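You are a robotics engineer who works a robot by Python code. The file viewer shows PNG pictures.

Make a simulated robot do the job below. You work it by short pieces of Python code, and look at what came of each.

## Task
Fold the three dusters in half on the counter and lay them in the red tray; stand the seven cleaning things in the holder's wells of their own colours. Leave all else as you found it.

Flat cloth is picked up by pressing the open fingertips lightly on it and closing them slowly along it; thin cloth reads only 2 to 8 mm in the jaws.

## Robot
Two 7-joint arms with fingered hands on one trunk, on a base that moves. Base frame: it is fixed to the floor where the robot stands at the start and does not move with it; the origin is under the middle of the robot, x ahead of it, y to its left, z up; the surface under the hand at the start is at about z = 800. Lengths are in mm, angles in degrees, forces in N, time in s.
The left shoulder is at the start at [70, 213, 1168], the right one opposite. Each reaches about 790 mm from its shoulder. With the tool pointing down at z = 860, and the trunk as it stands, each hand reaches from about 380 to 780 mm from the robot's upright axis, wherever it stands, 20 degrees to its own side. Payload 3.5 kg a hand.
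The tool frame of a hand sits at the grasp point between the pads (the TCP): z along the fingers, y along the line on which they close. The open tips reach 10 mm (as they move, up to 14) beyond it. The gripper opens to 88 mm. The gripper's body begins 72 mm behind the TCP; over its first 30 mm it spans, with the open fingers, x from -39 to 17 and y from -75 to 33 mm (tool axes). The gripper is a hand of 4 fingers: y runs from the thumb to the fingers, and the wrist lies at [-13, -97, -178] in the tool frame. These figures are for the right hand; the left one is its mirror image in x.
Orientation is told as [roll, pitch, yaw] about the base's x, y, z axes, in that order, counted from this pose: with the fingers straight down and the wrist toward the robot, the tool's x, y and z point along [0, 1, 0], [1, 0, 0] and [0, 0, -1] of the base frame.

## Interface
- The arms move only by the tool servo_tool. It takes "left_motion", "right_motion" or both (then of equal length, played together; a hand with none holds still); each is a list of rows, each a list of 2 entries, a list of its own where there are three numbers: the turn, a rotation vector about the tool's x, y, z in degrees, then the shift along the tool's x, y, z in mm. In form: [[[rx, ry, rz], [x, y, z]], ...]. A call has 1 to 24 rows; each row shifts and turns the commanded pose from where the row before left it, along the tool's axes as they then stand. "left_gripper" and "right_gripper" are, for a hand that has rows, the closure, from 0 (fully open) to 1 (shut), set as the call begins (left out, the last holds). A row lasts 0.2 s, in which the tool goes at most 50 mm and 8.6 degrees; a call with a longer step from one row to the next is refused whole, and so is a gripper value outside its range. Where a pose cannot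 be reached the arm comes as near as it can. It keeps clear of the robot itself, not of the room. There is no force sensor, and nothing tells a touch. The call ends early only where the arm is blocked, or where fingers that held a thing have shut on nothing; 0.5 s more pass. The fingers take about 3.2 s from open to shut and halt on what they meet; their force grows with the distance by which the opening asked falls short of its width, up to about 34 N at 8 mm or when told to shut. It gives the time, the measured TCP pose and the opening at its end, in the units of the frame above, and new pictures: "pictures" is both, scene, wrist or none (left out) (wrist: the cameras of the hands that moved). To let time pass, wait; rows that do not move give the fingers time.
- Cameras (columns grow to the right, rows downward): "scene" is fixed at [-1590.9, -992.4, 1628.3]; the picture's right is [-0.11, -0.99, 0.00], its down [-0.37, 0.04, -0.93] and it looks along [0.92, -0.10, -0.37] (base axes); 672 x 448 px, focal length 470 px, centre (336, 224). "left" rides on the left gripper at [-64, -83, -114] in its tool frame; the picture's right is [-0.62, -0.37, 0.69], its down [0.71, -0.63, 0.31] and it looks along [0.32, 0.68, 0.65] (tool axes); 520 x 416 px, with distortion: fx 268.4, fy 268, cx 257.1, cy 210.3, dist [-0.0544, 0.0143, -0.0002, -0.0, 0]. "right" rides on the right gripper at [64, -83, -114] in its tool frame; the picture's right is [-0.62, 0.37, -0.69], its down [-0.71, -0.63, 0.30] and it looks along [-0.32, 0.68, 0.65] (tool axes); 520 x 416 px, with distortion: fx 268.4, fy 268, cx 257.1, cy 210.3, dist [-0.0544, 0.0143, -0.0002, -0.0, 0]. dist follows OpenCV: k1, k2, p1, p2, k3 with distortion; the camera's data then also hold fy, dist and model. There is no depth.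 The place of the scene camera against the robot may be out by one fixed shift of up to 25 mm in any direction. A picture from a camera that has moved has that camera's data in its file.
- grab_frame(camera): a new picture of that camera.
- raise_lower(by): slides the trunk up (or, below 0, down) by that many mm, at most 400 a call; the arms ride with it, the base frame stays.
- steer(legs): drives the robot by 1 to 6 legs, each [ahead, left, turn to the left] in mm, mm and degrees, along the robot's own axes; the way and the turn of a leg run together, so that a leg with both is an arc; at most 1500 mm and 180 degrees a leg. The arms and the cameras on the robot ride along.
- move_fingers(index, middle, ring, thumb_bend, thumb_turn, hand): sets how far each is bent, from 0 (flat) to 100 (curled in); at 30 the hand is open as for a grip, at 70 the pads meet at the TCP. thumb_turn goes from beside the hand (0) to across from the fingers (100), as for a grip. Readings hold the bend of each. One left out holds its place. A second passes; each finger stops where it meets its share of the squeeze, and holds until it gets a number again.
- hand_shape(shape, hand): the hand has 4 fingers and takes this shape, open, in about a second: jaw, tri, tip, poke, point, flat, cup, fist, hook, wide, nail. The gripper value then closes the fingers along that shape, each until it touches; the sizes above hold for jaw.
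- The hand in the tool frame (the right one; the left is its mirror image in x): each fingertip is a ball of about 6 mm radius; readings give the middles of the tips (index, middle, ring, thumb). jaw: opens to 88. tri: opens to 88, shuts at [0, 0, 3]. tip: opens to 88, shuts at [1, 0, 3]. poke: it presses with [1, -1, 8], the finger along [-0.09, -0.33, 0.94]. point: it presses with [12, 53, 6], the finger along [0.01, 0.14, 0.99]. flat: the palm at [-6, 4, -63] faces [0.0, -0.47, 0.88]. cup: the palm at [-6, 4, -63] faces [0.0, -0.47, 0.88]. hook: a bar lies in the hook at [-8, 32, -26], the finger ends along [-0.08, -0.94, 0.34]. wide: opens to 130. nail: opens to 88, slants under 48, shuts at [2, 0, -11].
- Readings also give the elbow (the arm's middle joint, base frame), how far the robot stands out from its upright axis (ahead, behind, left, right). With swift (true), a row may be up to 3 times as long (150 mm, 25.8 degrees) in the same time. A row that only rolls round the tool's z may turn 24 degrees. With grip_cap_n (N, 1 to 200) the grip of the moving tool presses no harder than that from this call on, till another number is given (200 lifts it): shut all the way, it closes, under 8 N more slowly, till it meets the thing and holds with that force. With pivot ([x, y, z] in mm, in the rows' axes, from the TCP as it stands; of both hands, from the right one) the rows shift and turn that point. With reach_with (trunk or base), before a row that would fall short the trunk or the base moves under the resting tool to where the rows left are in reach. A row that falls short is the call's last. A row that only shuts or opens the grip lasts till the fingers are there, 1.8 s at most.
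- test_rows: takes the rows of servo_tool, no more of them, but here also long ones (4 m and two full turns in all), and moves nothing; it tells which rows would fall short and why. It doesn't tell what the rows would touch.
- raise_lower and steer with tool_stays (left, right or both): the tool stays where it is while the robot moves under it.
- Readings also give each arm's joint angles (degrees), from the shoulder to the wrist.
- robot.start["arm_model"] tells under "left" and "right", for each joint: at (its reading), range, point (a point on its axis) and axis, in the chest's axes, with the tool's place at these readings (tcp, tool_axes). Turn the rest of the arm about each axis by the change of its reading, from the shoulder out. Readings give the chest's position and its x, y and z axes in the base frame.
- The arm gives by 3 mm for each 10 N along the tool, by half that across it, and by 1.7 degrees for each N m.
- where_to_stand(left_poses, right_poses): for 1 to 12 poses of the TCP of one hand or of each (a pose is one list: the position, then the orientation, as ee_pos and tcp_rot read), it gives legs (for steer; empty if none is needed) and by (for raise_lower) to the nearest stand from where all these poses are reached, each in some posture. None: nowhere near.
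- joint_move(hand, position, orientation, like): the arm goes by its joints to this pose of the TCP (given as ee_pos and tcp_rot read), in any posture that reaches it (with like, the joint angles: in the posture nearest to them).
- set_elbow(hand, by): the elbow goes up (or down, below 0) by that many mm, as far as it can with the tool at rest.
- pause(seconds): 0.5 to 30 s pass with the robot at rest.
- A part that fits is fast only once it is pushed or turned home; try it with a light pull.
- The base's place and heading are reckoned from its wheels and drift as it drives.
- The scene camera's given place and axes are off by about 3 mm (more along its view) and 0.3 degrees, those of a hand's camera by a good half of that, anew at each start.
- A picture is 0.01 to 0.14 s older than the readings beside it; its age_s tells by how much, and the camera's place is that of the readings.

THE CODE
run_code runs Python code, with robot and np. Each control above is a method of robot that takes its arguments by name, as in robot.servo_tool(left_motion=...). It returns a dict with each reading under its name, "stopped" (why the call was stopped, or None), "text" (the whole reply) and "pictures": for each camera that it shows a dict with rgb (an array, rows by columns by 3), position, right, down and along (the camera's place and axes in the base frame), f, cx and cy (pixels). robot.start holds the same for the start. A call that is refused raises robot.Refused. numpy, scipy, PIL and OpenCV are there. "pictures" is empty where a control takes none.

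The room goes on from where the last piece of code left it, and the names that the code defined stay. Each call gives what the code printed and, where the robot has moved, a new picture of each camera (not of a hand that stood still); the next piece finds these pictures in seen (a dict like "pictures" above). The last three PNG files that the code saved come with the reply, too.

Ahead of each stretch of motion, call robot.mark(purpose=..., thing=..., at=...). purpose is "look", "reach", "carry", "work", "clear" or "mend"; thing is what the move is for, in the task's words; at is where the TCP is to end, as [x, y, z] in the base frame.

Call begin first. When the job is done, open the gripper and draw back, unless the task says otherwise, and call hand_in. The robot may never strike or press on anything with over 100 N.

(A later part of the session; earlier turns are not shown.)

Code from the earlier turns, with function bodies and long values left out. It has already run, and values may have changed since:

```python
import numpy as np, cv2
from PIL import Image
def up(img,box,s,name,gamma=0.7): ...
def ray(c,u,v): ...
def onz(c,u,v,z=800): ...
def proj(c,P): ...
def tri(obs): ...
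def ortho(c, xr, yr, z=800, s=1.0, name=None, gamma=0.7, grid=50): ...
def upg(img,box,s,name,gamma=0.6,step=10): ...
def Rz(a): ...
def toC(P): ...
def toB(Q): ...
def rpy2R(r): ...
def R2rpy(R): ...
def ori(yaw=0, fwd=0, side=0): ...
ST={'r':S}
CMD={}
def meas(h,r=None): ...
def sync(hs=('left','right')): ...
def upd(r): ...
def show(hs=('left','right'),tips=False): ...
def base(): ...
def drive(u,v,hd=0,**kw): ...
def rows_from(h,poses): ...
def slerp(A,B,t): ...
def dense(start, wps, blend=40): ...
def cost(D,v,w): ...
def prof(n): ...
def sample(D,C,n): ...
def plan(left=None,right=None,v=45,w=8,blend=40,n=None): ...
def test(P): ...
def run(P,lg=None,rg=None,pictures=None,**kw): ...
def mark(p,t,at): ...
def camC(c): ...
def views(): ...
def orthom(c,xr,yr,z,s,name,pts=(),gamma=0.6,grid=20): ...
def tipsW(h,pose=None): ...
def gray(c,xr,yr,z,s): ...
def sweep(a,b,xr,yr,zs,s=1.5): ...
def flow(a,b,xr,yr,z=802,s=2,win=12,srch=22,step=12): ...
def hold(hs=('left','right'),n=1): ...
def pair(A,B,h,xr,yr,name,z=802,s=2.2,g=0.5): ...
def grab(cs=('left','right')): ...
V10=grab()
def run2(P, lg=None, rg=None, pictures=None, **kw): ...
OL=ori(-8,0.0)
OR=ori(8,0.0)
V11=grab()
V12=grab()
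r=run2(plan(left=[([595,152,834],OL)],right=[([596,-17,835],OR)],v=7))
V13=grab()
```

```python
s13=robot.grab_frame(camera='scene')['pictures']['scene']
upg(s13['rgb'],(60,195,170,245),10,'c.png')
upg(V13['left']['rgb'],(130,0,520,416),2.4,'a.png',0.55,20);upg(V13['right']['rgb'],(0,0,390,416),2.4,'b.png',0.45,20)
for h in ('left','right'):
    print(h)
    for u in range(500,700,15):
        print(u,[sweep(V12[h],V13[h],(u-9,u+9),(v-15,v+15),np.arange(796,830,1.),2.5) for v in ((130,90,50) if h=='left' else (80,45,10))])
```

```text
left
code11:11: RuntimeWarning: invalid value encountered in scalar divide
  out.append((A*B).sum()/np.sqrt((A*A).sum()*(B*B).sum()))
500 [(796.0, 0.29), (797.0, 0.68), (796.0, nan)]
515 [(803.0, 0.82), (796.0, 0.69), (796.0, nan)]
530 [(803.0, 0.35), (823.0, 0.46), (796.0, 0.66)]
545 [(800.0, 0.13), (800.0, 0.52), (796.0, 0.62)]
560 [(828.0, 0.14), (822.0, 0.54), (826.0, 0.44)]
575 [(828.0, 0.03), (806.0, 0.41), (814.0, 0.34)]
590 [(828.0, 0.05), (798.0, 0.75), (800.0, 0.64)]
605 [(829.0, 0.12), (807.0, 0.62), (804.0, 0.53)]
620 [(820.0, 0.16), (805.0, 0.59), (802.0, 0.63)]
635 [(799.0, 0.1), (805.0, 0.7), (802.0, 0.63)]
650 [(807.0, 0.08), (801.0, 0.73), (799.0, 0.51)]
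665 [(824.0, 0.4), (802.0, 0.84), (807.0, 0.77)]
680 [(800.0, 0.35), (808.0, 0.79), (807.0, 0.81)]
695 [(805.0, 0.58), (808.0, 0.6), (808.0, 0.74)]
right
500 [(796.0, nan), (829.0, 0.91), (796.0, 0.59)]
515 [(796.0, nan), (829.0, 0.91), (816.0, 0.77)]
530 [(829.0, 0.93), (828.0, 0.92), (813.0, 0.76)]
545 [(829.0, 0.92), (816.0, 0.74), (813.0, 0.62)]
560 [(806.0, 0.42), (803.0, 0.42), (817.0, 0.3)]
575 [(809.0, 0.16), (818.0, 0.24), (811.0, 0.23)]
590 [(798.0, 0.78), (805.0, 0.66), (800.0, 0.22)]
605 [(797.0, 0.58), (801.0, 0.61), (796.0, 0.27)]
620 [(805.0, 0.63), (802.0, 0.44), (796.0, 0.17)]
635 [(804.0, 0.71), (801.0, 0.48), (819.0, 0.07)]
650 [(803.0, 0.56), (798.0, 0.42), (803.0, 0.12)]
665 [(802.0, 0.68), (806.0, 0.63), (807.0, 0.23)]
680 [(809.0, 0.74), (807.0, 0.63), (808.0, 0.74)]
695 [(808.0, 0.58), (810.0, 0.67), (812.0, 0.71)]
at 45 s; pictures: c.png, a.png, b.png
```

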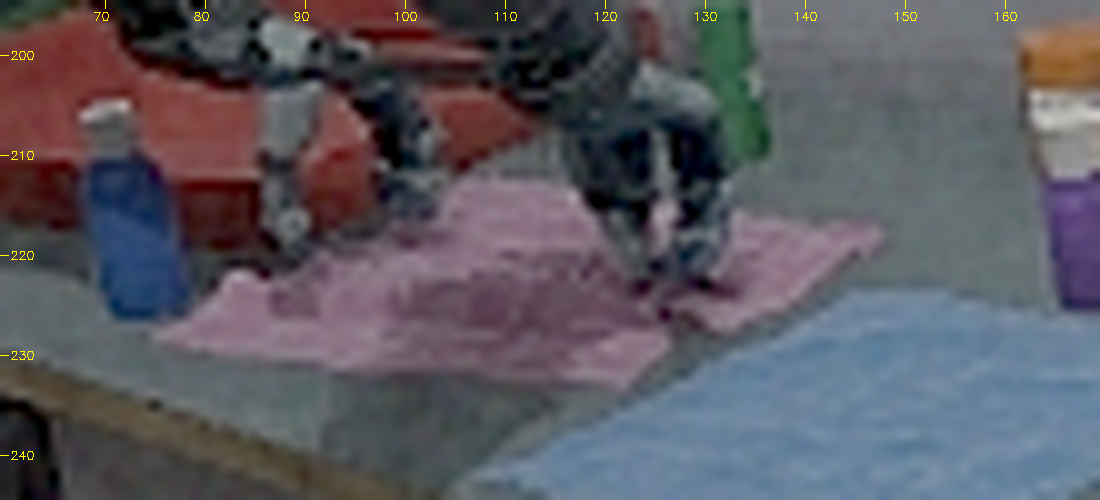

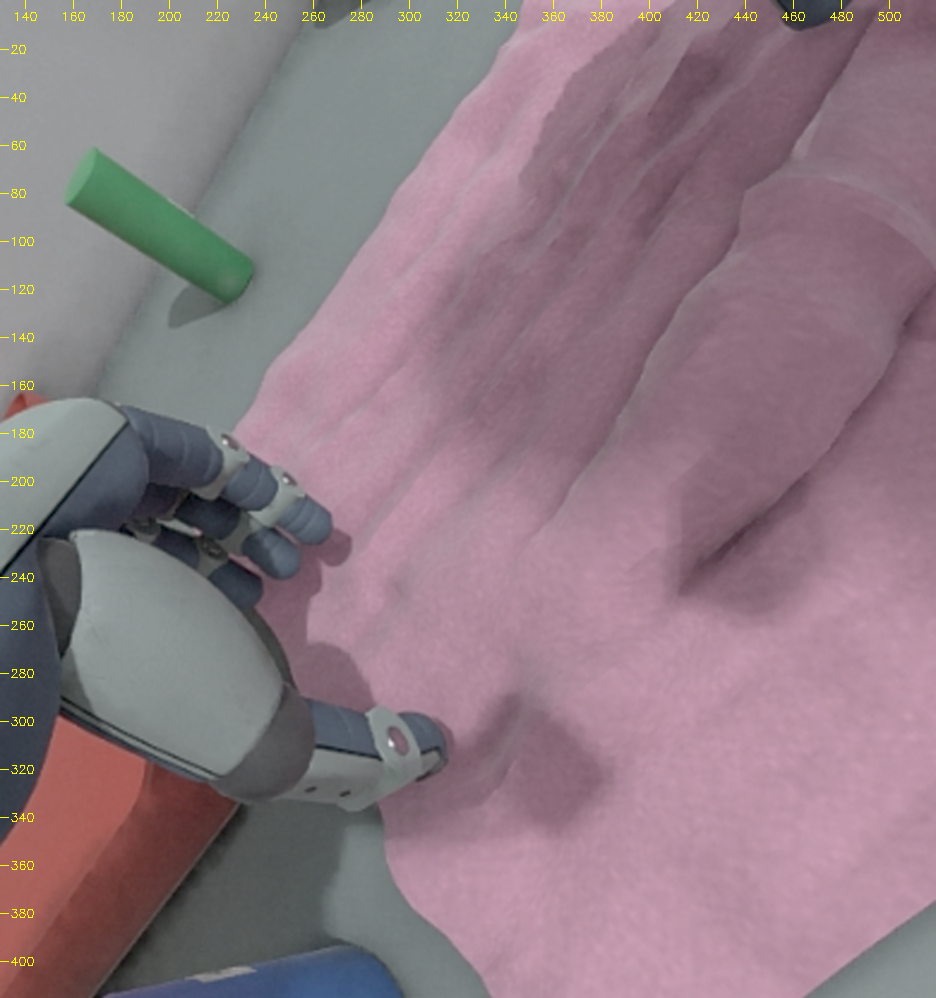

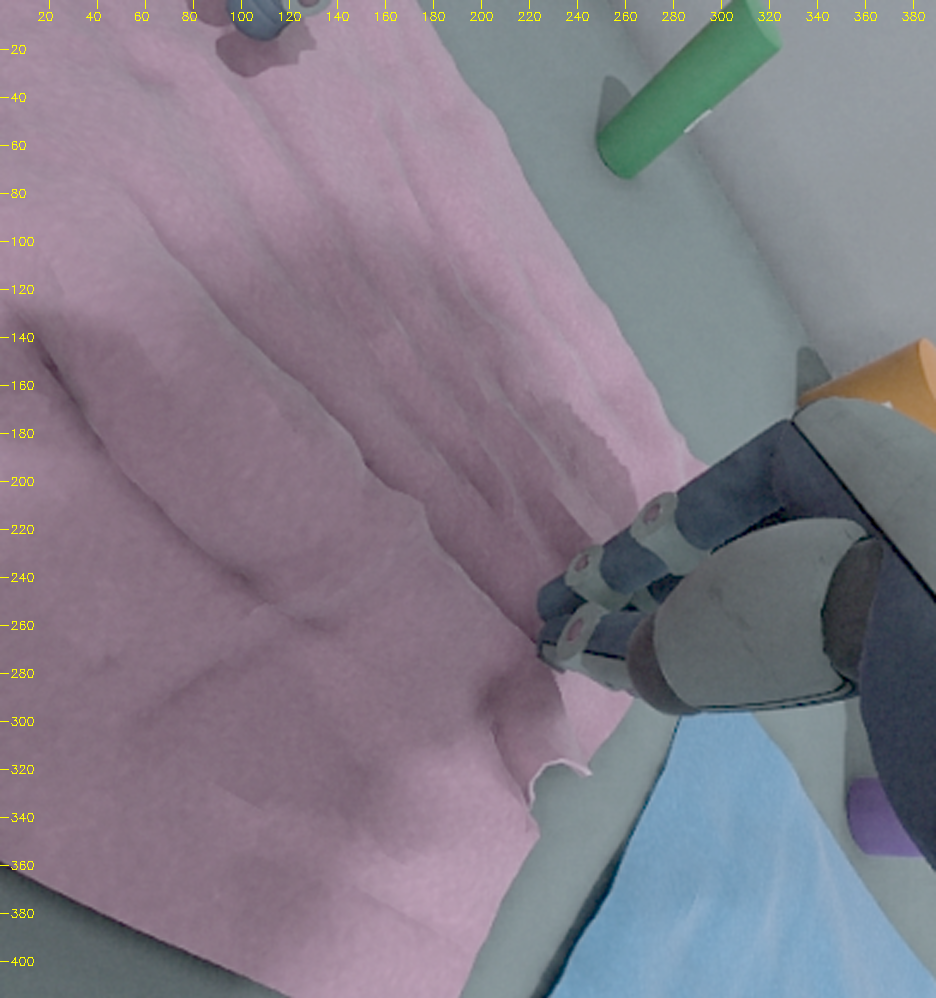

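```python
mark('mend','pink duster',[556,155,809])
r=run2(plan(left=[([560,155,832],OL),([556,155,822],OL)],right=[([577,-6,833],OR),([574,-4,824],OR)],v=6,n=8),lg=0.32,rg=0.32,grip_cap_n=15)
r=run2(plan(left=[([556,155,808.8],OL)],right=[([574,-4,810.5],OR)],v=7),pictures='wrist'); show(tips=True)
V14={k:camC(v) for k,v in r['pictures'].items()}
mark('work','pink duster',[556,155,809])
r=run2(hold(n=1),lg=1,rg=1); show(tips=True); print(r['t'])
V15=grab()
pair(V14,V15,'left',(450,750),(-60,240),'a.png');pair(V14,V15,'right',(450,750),(-110,190),'b.png')
Image.fromarray(np.hstack([upg(V15['left']['rgb'],(180,130,420,370),3,None,0.5,20),upg(V15['right']['rgb'],(110,130,350,370),3,None,0.5,20)])).save('c.png')
```

```text
left pos [556.3 155.5 809.2] rpy [-0.   0.1 -7.9] err [0.3 0.5 0.4] w 59.8 bend [43.0, 43.0, 43.0, 42.0, 99.0] q [100.  22.  49. 108.  40.  38. -20.]
   tips [[-5.3, 35.8, 3.6], [9.0, 34.3, 2.5], [23.0, 35.9, 0.6], [0.8, -36.8, 2.9]]
right pos [574.2  -3.9 811.2] rpy [0. 0. 8.] err [0.2 0.1 0.7] w 58.2 bend [43.0, 43.0, 43.0, 44.0, 99.0] q [115.  -8.  19. 104.  17.  26.   5.]
   tips [[4.9, 35.4, 3.3], [-10.3, 35.0, 4.3], [-23.6, 35.8, 0.0], [-0.2, -36.8, 2.4]]
left pos [554.9 155.1 809.8] rpy [ 0.   0.2 -8. ] err [-1.1  0.1  1. ] w 0.0 bend [70.0, 71.0, 72.0, 70.0, 100.0] q [100.  22.  49. 108.  40.  37. -20.]
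   tips [[-4.6, 5.0, 2.8], [9.0, 2.4, 3.3], [23.0, -0.7, 0.3], [0.3, -5.5, 3.5]]
right pos [572.8  -2.7 811.8] rpy [0.1 0.2 8.1] err [-1.2  1.3  1.3] w 0.0 bend [69.0, 70.0, 72.0, 70.0, 100.0] q [115.  -8.  19. 104.  17.  26.   5.]
   tips [[4.5, 7.4, 4.0], [-10.0, 3.6, 4.3], [-23.0, -1.1, -0.7], [0.7, -6.6, 4.1]]
52.0
at 53 s; pictures: scene, right, left, a.png, b.png, c.png
```

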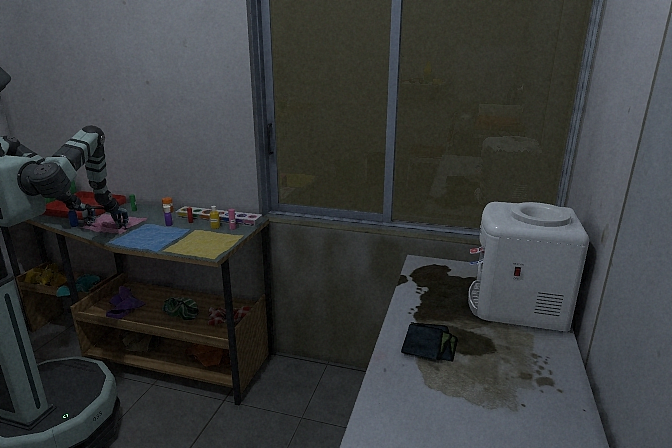

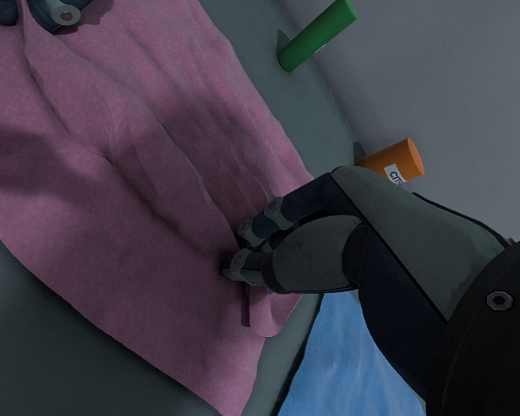

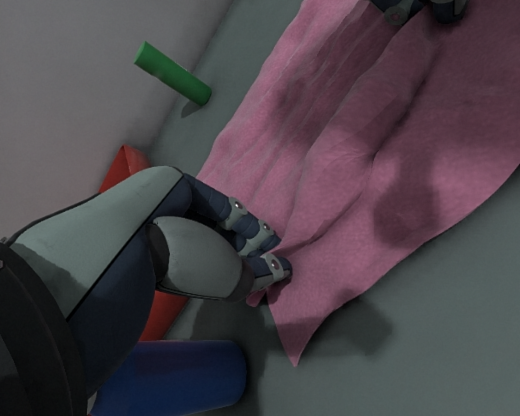

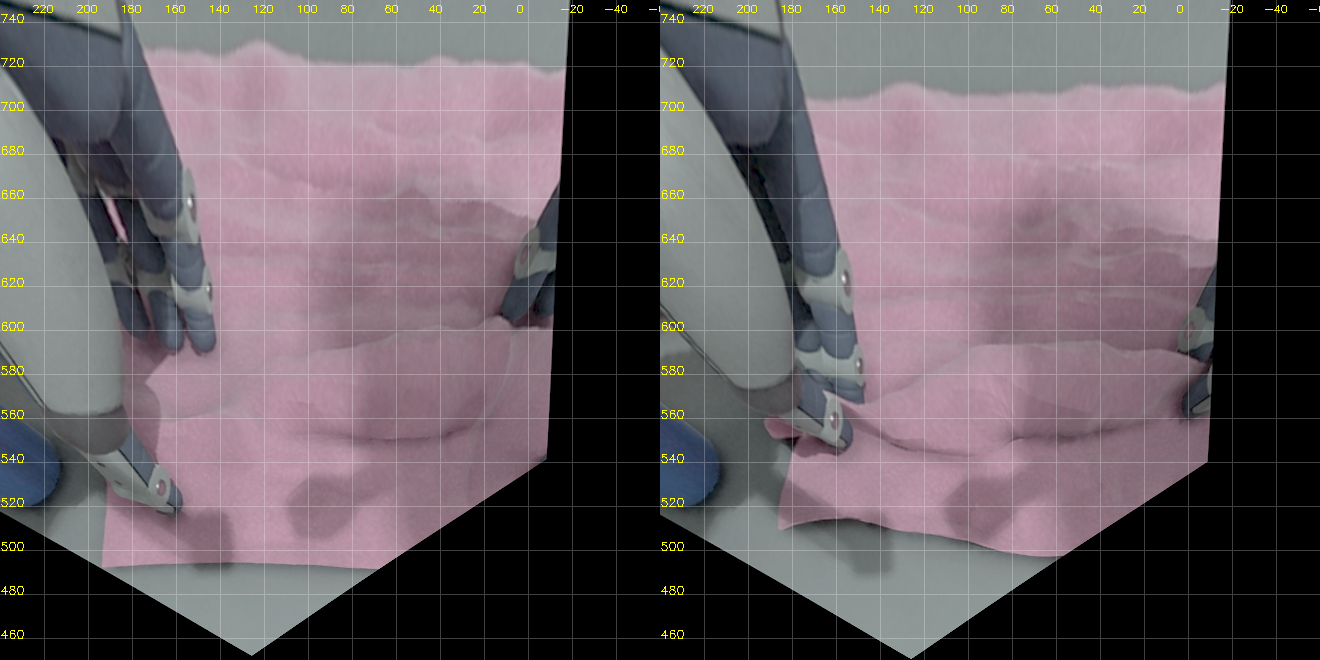

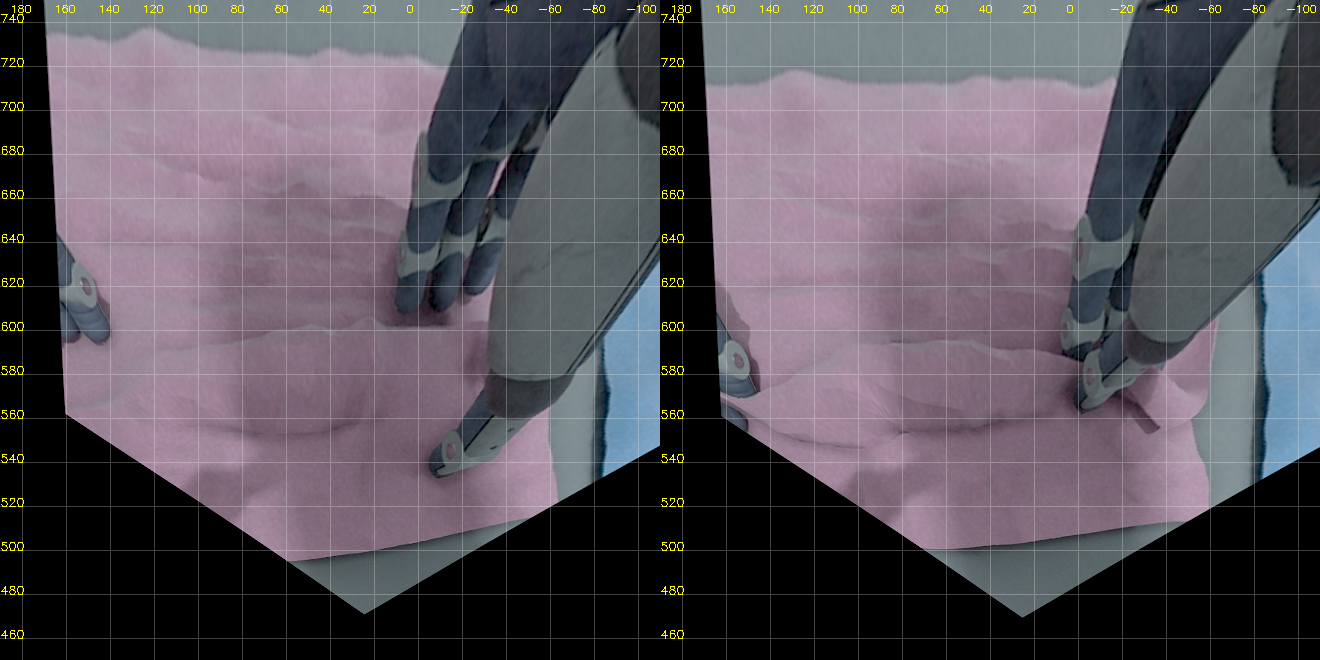

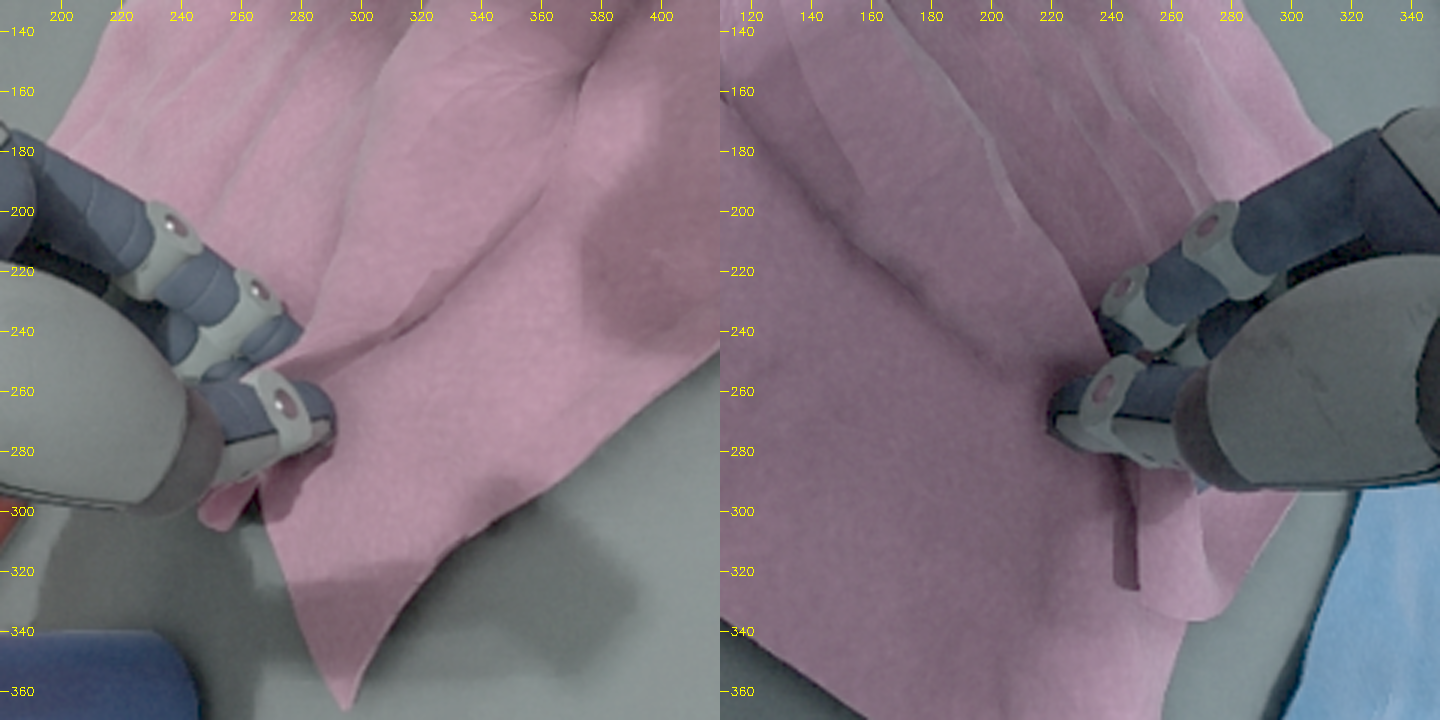

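```python
mark('mend','pink duster',[560,155,868])
r=run2(plan(left=[([560,155,868],OL)],right=[([574,-4,870],OR)],v=12)); show(tips=True); print(r['t'])
V16=grab(('left','right','scene'))
upg(V16['scene']['rgb'],(60,185,170,245),10,'c.png')
```

```text
left pos [559.9 155.5 868.3] rpy [ 0.   0.2 -7.9] err [-0.1  0.5  0.3] w 0.0 bend [70.0, 71.0, 72.0, 70.0, 100.0] q [108.  24.  53. 113.  48.  32. -15.]
   tips [[-5.7, 6.5, 3.4], [8.0, 4.2, 2.9], [23.2, -1.6, -0.4], [0.3, -5.5, 3.5]]
right pos [573.7  -3.5 870. ] rpy [0.1 0.1 8. ] err [-0.3  0.5  0. ] w 0.0 bend [68.0, 70.0, 72.0, 70.0, 100.0] q [125.  -6.  22. 110.  18.  21.   6.]
   tips [[7.2, 6.2, 4.4], [-10.1, 5.4, 4.0], [-23.0, -1.1, -0.7], [0.7, -6.6, 4.1]]
54.4
at 54 s; pictures: scene, right, left, c.png
```

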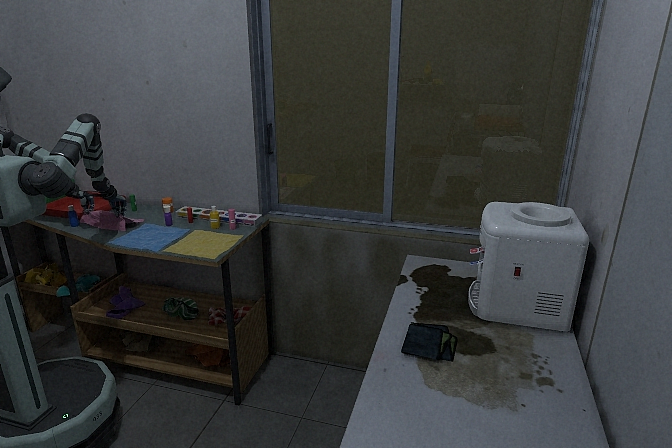

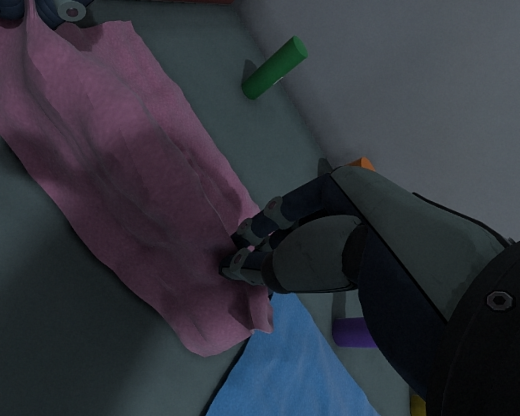

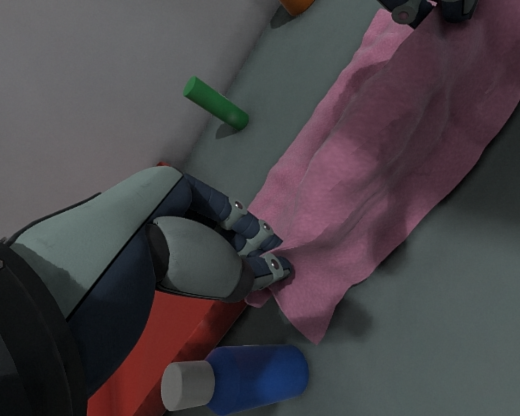

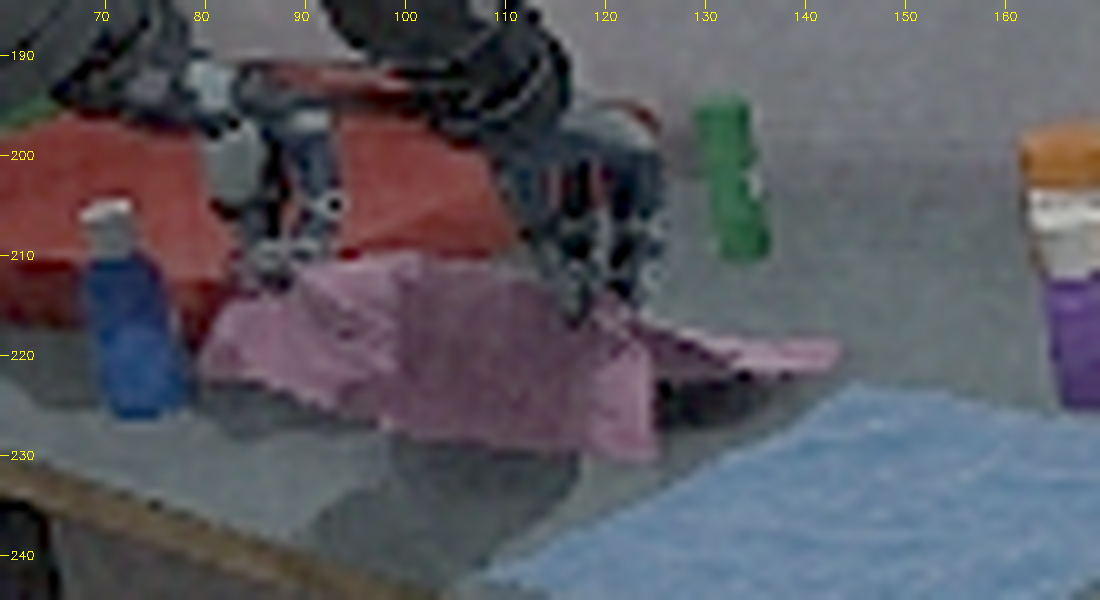

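```python
upg(V16['left']['rgb'],(130,0,520,416),2.4,'a.png',0.55,20);upg(V16['right']['rgb'],(0,0,390,416),2.4,'b.png',0.45,20)
# scene camera offset against the hands' frame
SOFF=np.array([-13,-11,0.])
def scn(c):
    d=dict(c); d['position']=c['position']+SOFF; return d
print('NL',tri([(V16['left'],319,344),(scn(V16['scene']),79.5,220.5)]))
print('NR',tri([(V16['right'],205,356),(scn(V16['scene']),125,231)]))
print('FL',onz(V16['right'],130,21,803),'FR',onz(scn(V16['scene']),144,219,803))
# near edge, stereo between the two hand cameras
def pinkmask(c):
    im=cv2.GaussianBlur(c['rgb'],(0,0),0.8).astype(float); return (im[...,0]>im[...,1]*1.2)&(im[...,2]>im[...,1]*1.05)
mr=pinkmask(V16['right']); ml=pinkmask(V16['left'])
for (x,y) in [(345,298),(380,267),(420,222),(470,168),(510,122)]:
    o,d=ray(V16['left'],x,y); zs_=np.arange(795,870,1.); Pp=o+np.outer((zs_-o[2])/d[2],d); uv=proj(V16['right'],Pp)
    ok=[(0<=a<519 and 0<=b<415) and mr[int(b),int(a)] for a,b in np.nan_to_num(uv,nan=-1)]
    ch=[Pp[i] for i in range(1,len(ok)) if ok[i]!=ok[i-1]]
    print((x,y),ch)
```

```text
NL (array([523.7, 178.4, 834.8]), [2.4, 2.4])
NR (array([545.1, -54.8, 802.6]), [3.0, 3.0])
FL [691.4 196.9 803. ] FR [693.9 -42.4 803. ]
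(345, 298) []
(380, 267) []
(420, 222) []
(470, 168) []
(510, 122) []
at 54 s; pictures: a.png, b.png
```

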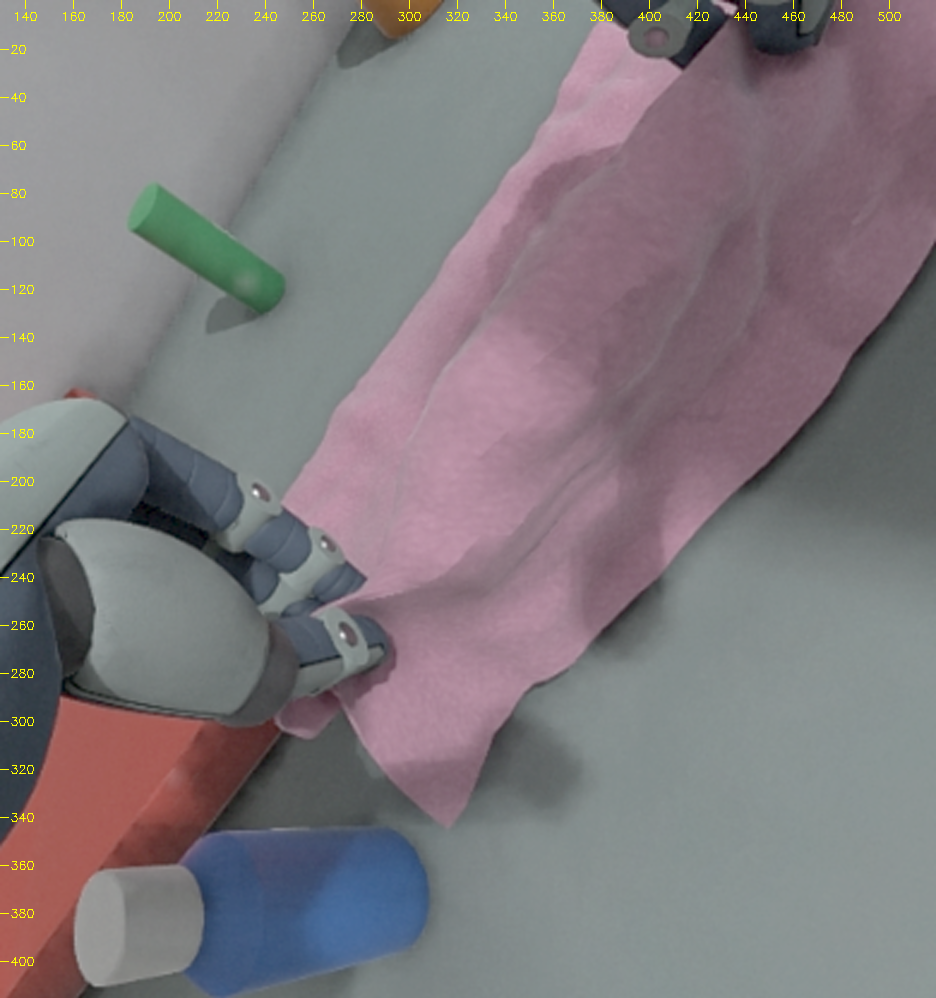

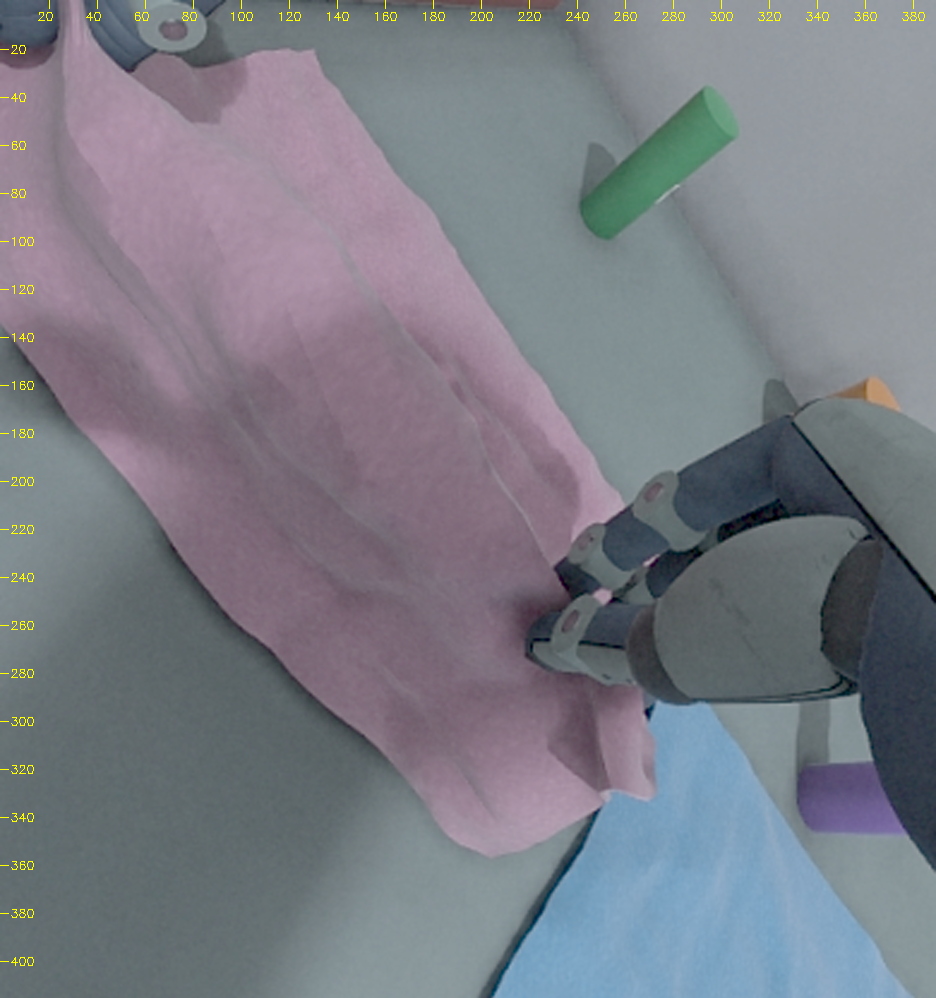

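```python
mark('mend','pink duster',[566,155,809])
r=run2(plan(left=[([570,155,838],OL),([564,155,809.0],OL)],right=[([588,-4,838],OR),([582,-4,810.8],OR)],v=12,blend=15),pictures='wrist'); show(tips=True)
V17={k:camC(v) for k,v in r['pictures'].items()}
r=run2(hold(n=1),lg=0,rg=0); show(tips=True); print(r['t'])
V18=grab(('left','right','scene'))
pair(V17,V18,'left',(450,750),(-60,240),'a.png');pair(V17,V18,'right',(450,750),(-110,190),'b.png')
upg(V18['scene']['rgb'],(60,185,170,245),10,'c.png')
```

```text
left pos [564.5 154.6 810.8] rpy [-0.1  0.  -7.9] err [ 0.5 -0.4  1.8] w 0.0 bend [70.0, 71.0, 72.0, 70.0, 100.0] q [100.  21.  49. 106.  39.  36. -21.]
   tips [[-5.7, 6.5, 3.4], [8.0, 4.2, 2.9], [23.2, -1.6, -0.4], [0.3, -5.5, 3.5]]
right pos [582.1  -3.7 812.9] rpy [ 0.1 -0.1  8. ] err [0.1 0.3 2.1] w 0.0 bend [68.0, 70.0, 72.0, 70.0, 100.0] q [115.  -8.  19. 102.  17.  25.   4.]
   tips [[6.7, 7.1, 4.0], [-10.1, 5.4, 4.0], [-23.0, -1.1, -0.7], [2.7, -4.5, 4.4]]
left pos [564.  155.6 809. ] rpy [-0.   0.1 -7.9] err [-0.   0.6  0. ] w 81.6 bend [31.0, 30.0, 30.0, 35.0, 97.0] q [100.  21.  49. 106.  39.  36. -21.]
   tips [[-5.2, 49.2, 2.6], [9.9, 50.0, 2.2], [23.1, 50.2, 0.2], [-1.9, -50.6, 0.3]]
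right pos [582.1  -4.2 811.1] rpy [0.  0.1 8. ] err [ 0.1 -0.2  0.3] w 83.0 bend [30.0, 30.0, 30.0, 27.0, 97.0] q [114.  -8.  19. 102.  17.  25.   4.]
   tips [[4.6, 50.4, 2.6], [-10.0, 50.3, 3.4], [-23.0, 50.4, -0.1], [0.2, -50.9, 1.4]]
61.4
at 63 s; pictures: scene, right, left, a.png, b.png, c.png
```

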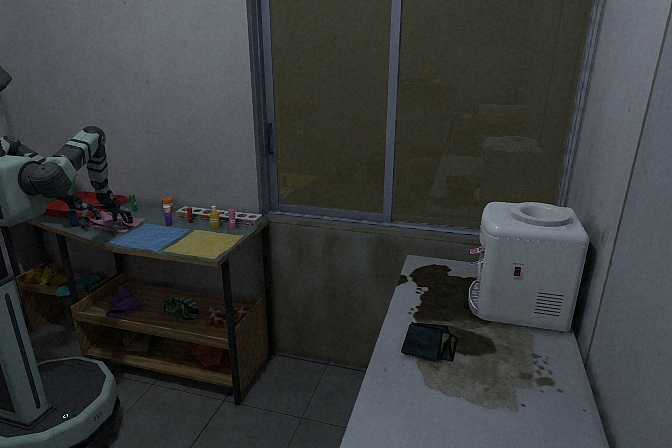

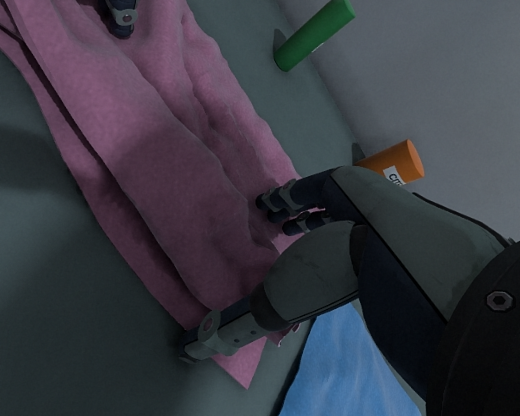

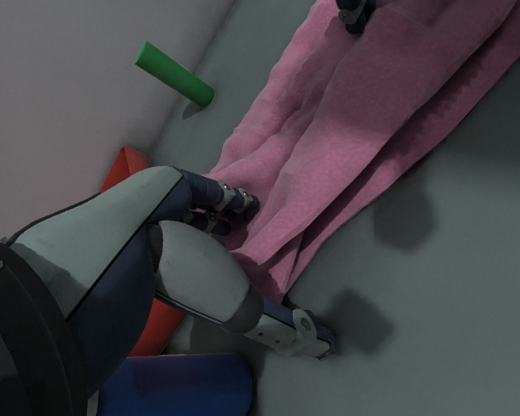

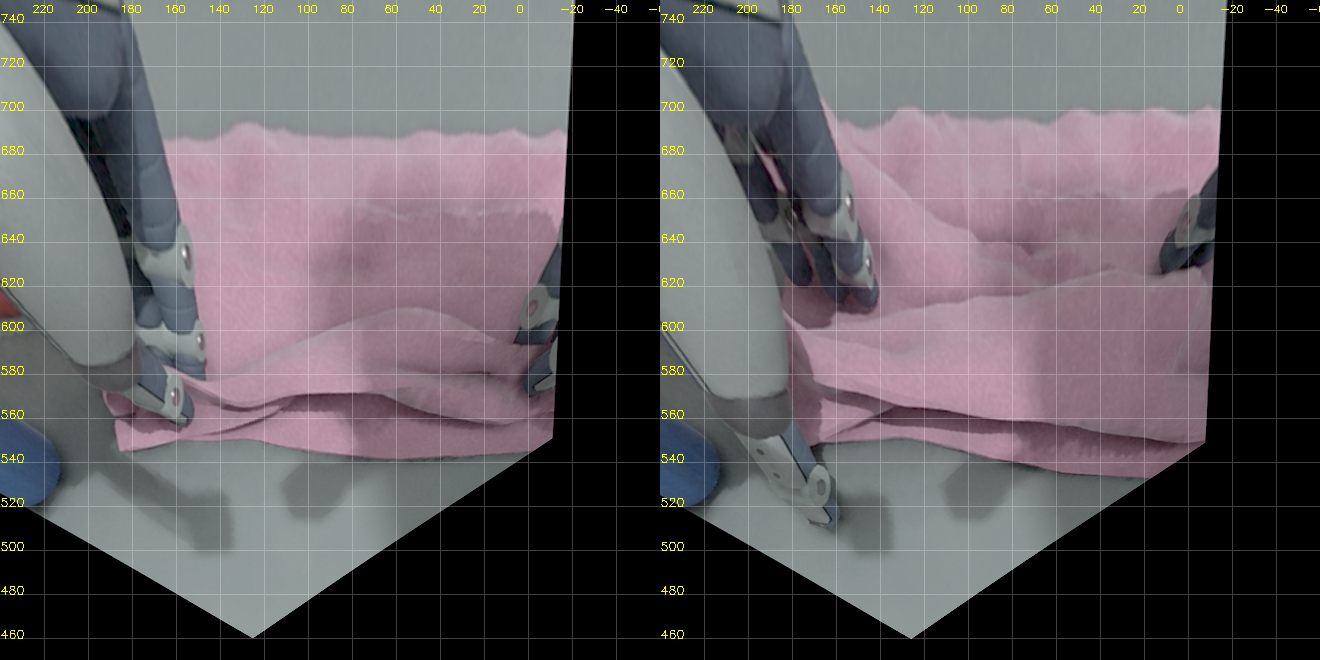

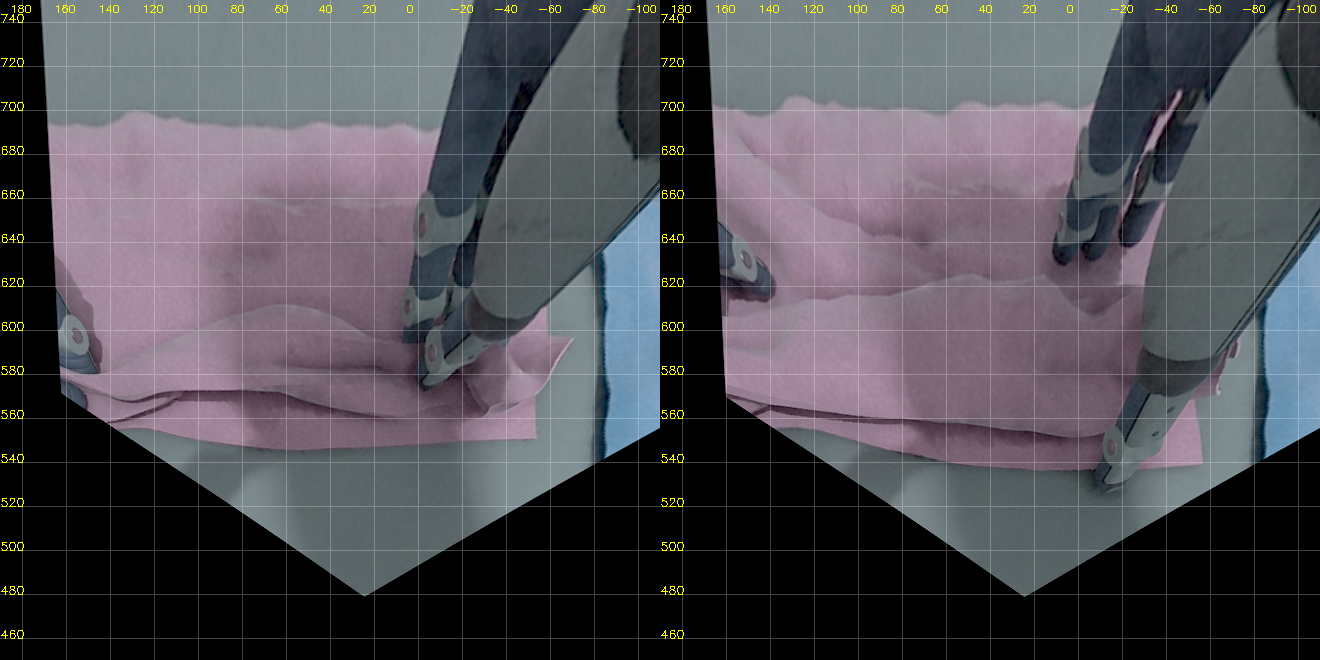

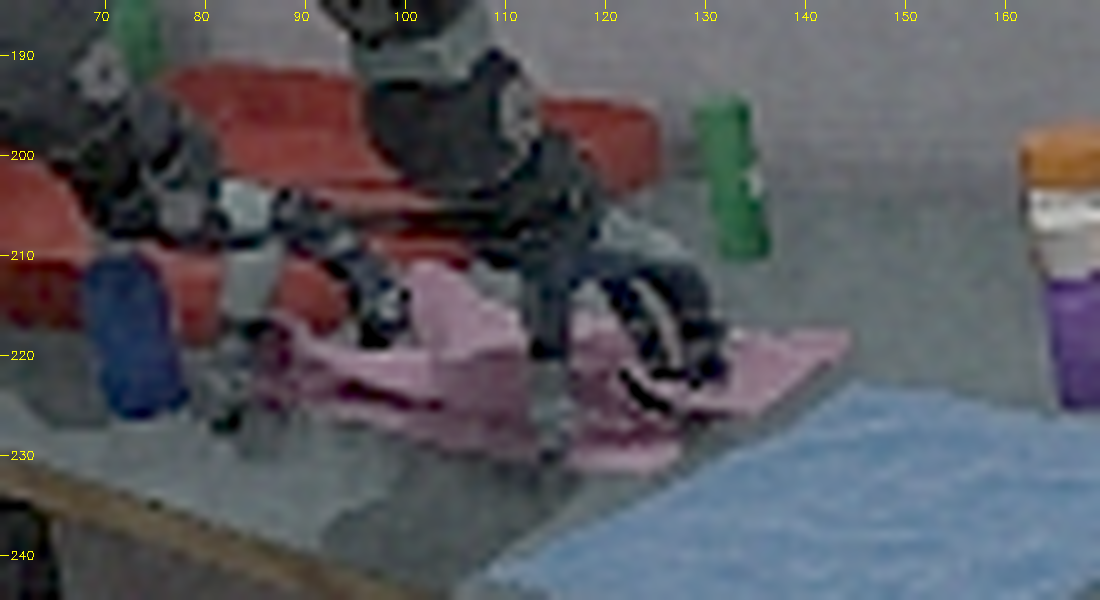

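```python
mark('mend','pink duster',[672,158,850])
r=run2(plan(left=[([566,155,862],OL),([640,158,868],OL),([668,158,850],OL)],right=[([584,-4,862],OR),([645,-20,868],OR),([670,-20,850],OR)],v=30,blend=30),lg=0.0,rg=0.0)
V19=grab(('left','right','scene'))
a=orthom(V19['left'],(520,780),(-40,260),802,2.2,None,tipsW('left'));b=orthom(V19['right'],(520,780),(-110,190),802,2.2,None,tipsW('right'),gamma=0.5)
Image.fromarray(np.hstack([a,b])).save('a.png')
upg(V19['scene']['rgb'],(60,185,170,245),10,'c.png'); show()
```

```text
left pos [668.1 158.4 850.7] rpy [ 0.   0.1 -8. ] err [0.1 0.4 0.7] w 81.6 bend [31.0, 30.0, 30.0, 35.0, 97.0] q [101.  18.  52.  83.  38.  18. -33.]
right pos [669.7 -20.2 849.7] rpy [0.  0.2 8.1] err [-0.3 -0.2 -0.3] w 83.0 bend [30.0, 30.0, 30.0, 27.0, 97.0] q [114.  -5.  16.  85.  12.   8.  -4.]
at 67 s; pictures: scene, right, left, a.png, c.png
```

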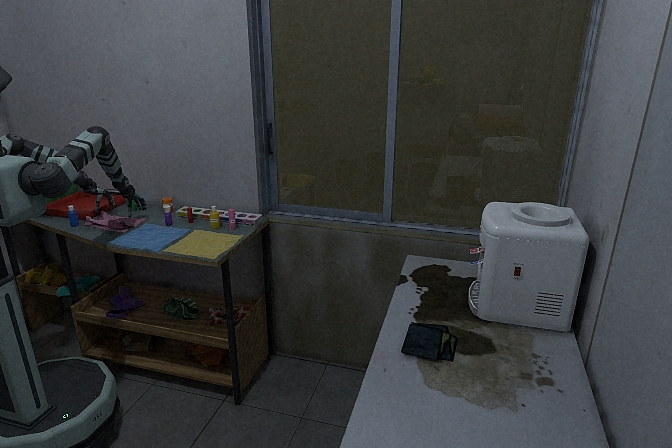

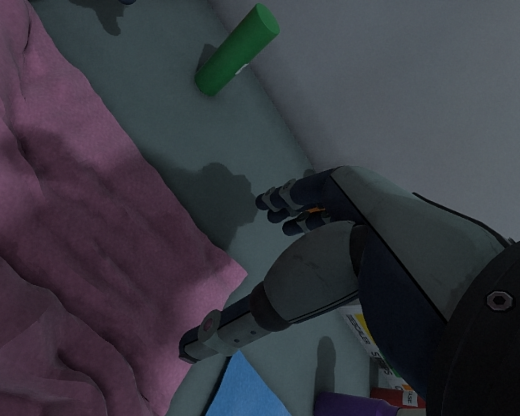

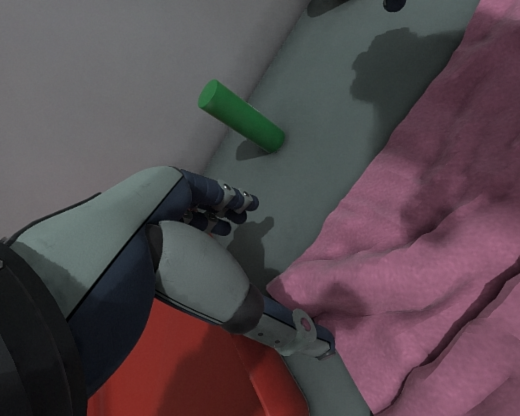

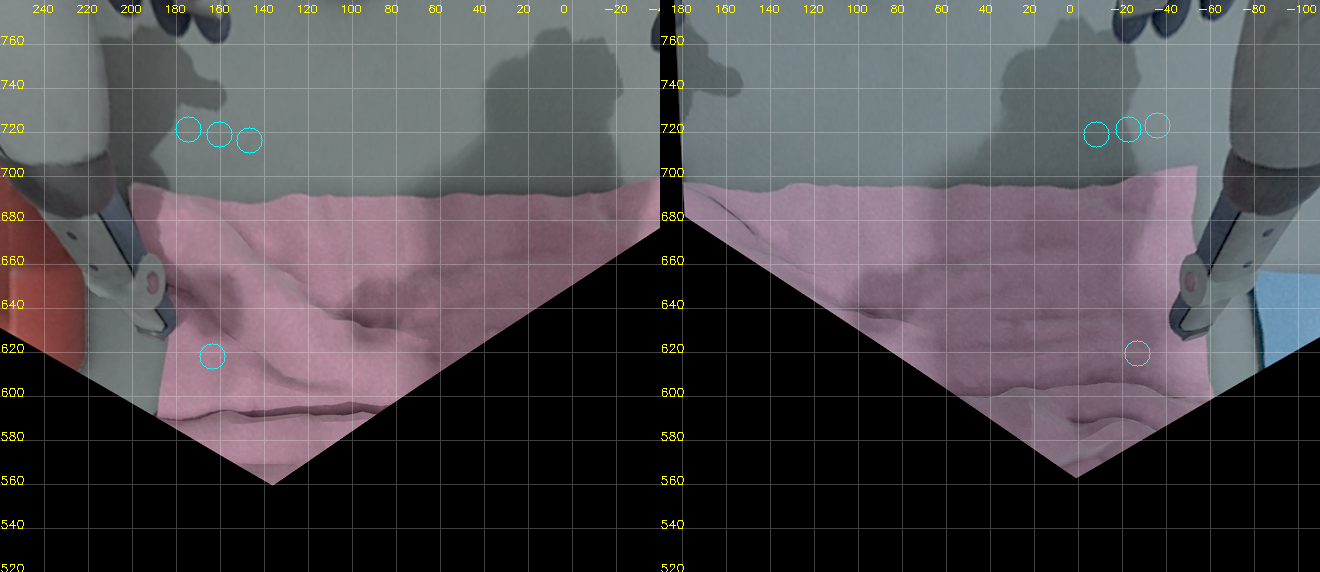

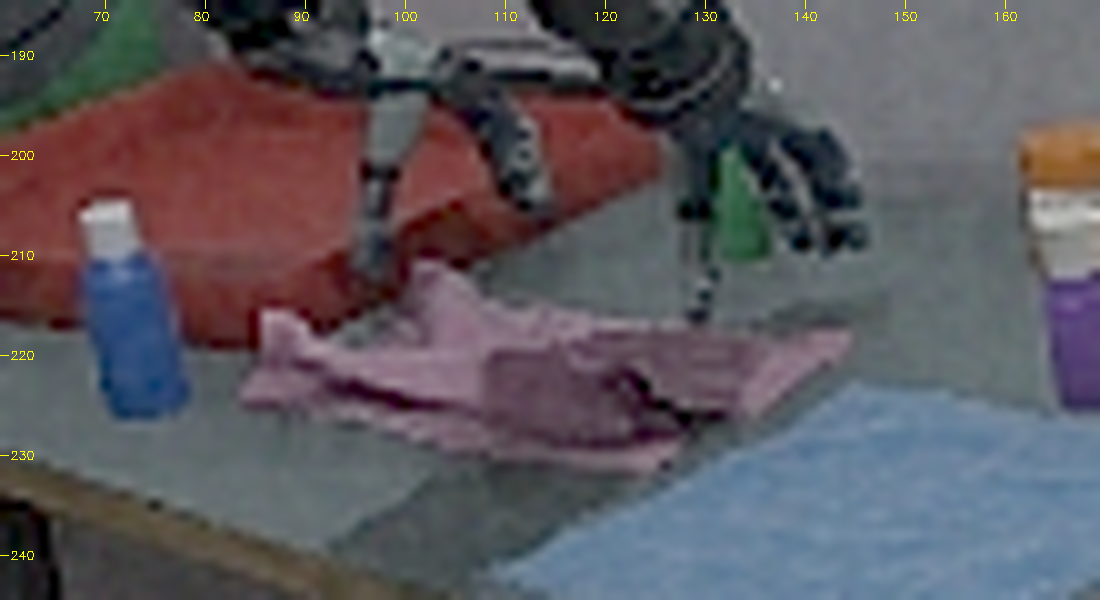

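```python
mark('reach','pink duster',[666,160,809])
r=run2(plan(left=[([666,160,824],OL)],right=[([674,-22,826],OR)],v=7,n=5),lg=0.34,rg=0.34)
r=run2(plan(left=[([666,160,808.3],OL)],right=[([674,-22,810.2],OR)],v=7),pictures='wrist'); show(tips=True)
V20={k:camC(v) for k,v in r['pictures'].items()}
def slide(d,n):
    # d: {hand: displacement}; even steps
    return {h:[(CMD[h][0]+np.array(x,float)*(i+1)/n,CMD[h][1]) for i in range(n)] for h,x in d.items()}
mark('work','pink duster',[637,164,809])
dl=-29*OL[:,1]; dr=-29*OR[:,1]
r=run2(slide({'left':dl,'right':dr},11),lg=1,rg=1,grip_cap_n=15); show(tips=True); print(r['t'])
V21=grab()
pair(V20,V21,'left',(520,780),(-60,240),'a.png');pair(V20,V21,'right',(520,780),(-110,190),'b.png')
Image.fromarray(np.hstack([upg(V21['left']['rgb'],(180,130,420,370),3,None,0.5,20),upg(V21['right']['rgb'],(110,130,350,370),3,None,0.5,20)])).save('c.png')
```

```text
left pos [666.5 159.8 808.8] rpy [-0.   0.1 -7.9] err [ 0.5 -0.2  0.5] w 56.8 bend [44.0, 43.0, 44.0, 45.0, 99.0] q [ 96.  16.  50.  80.  33.  20. -34.]
   tips [[-4.6, 35.5, 2.9], [9.1, 34.8, 3.0], [22.6, 35.2, 0.2], [0.1, -36.6, 2.2]]
right pos [673.7 -21.6 810.3] rpy [-0.   0.1  8.1] err [-0.3  0.4  0.1] w 58.2 bend [44.0, 43.0, 44.0, 44.0, 99.0] q [108.  -6.  14.  79.  11.   9.  -4.]
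   tips [[5.0, 35.3, 2.9], [-9.0, 35.1, 3.5], [-22.9, 36.4, 0.5], [0.0, -35.2, 3.2]]
left pos [638.7 163.8 810.4] rpy [ 0.  -0.1 -7.9] err [ 1.5 -0.2  2.1] w 0.0 bend [68.0, 70.0, 72.0, 70.0, 100.0] q [ 98.  19.  49.  88.  33.  24. -32.]
   tips [[-4.9, 3.3, 3.7], [9.0, 3.3, 5.0], [23.3, -1.1, 0.7], [0.3, -11.4, 4.4]]
right pos [646.6 -25.8 812.4] rpy [ 0.  -0.1  8. ] err [1.3 0.2 2.2] w 0.0 bend [67.0, 70.0, 72.0, 70.0, 100.0] q [111.  -5.  15.  88.  11.  15.  -3.]
   tips [[6.9, 5.2, 4.0], [-9.7, 2.5, 5.6], [-23.0, 0.5, -0.5], [1.6, -9.6, 3.4]]
73.4
at 74 s; pictures: scene, right, left, a.png, b.png, c.png
```

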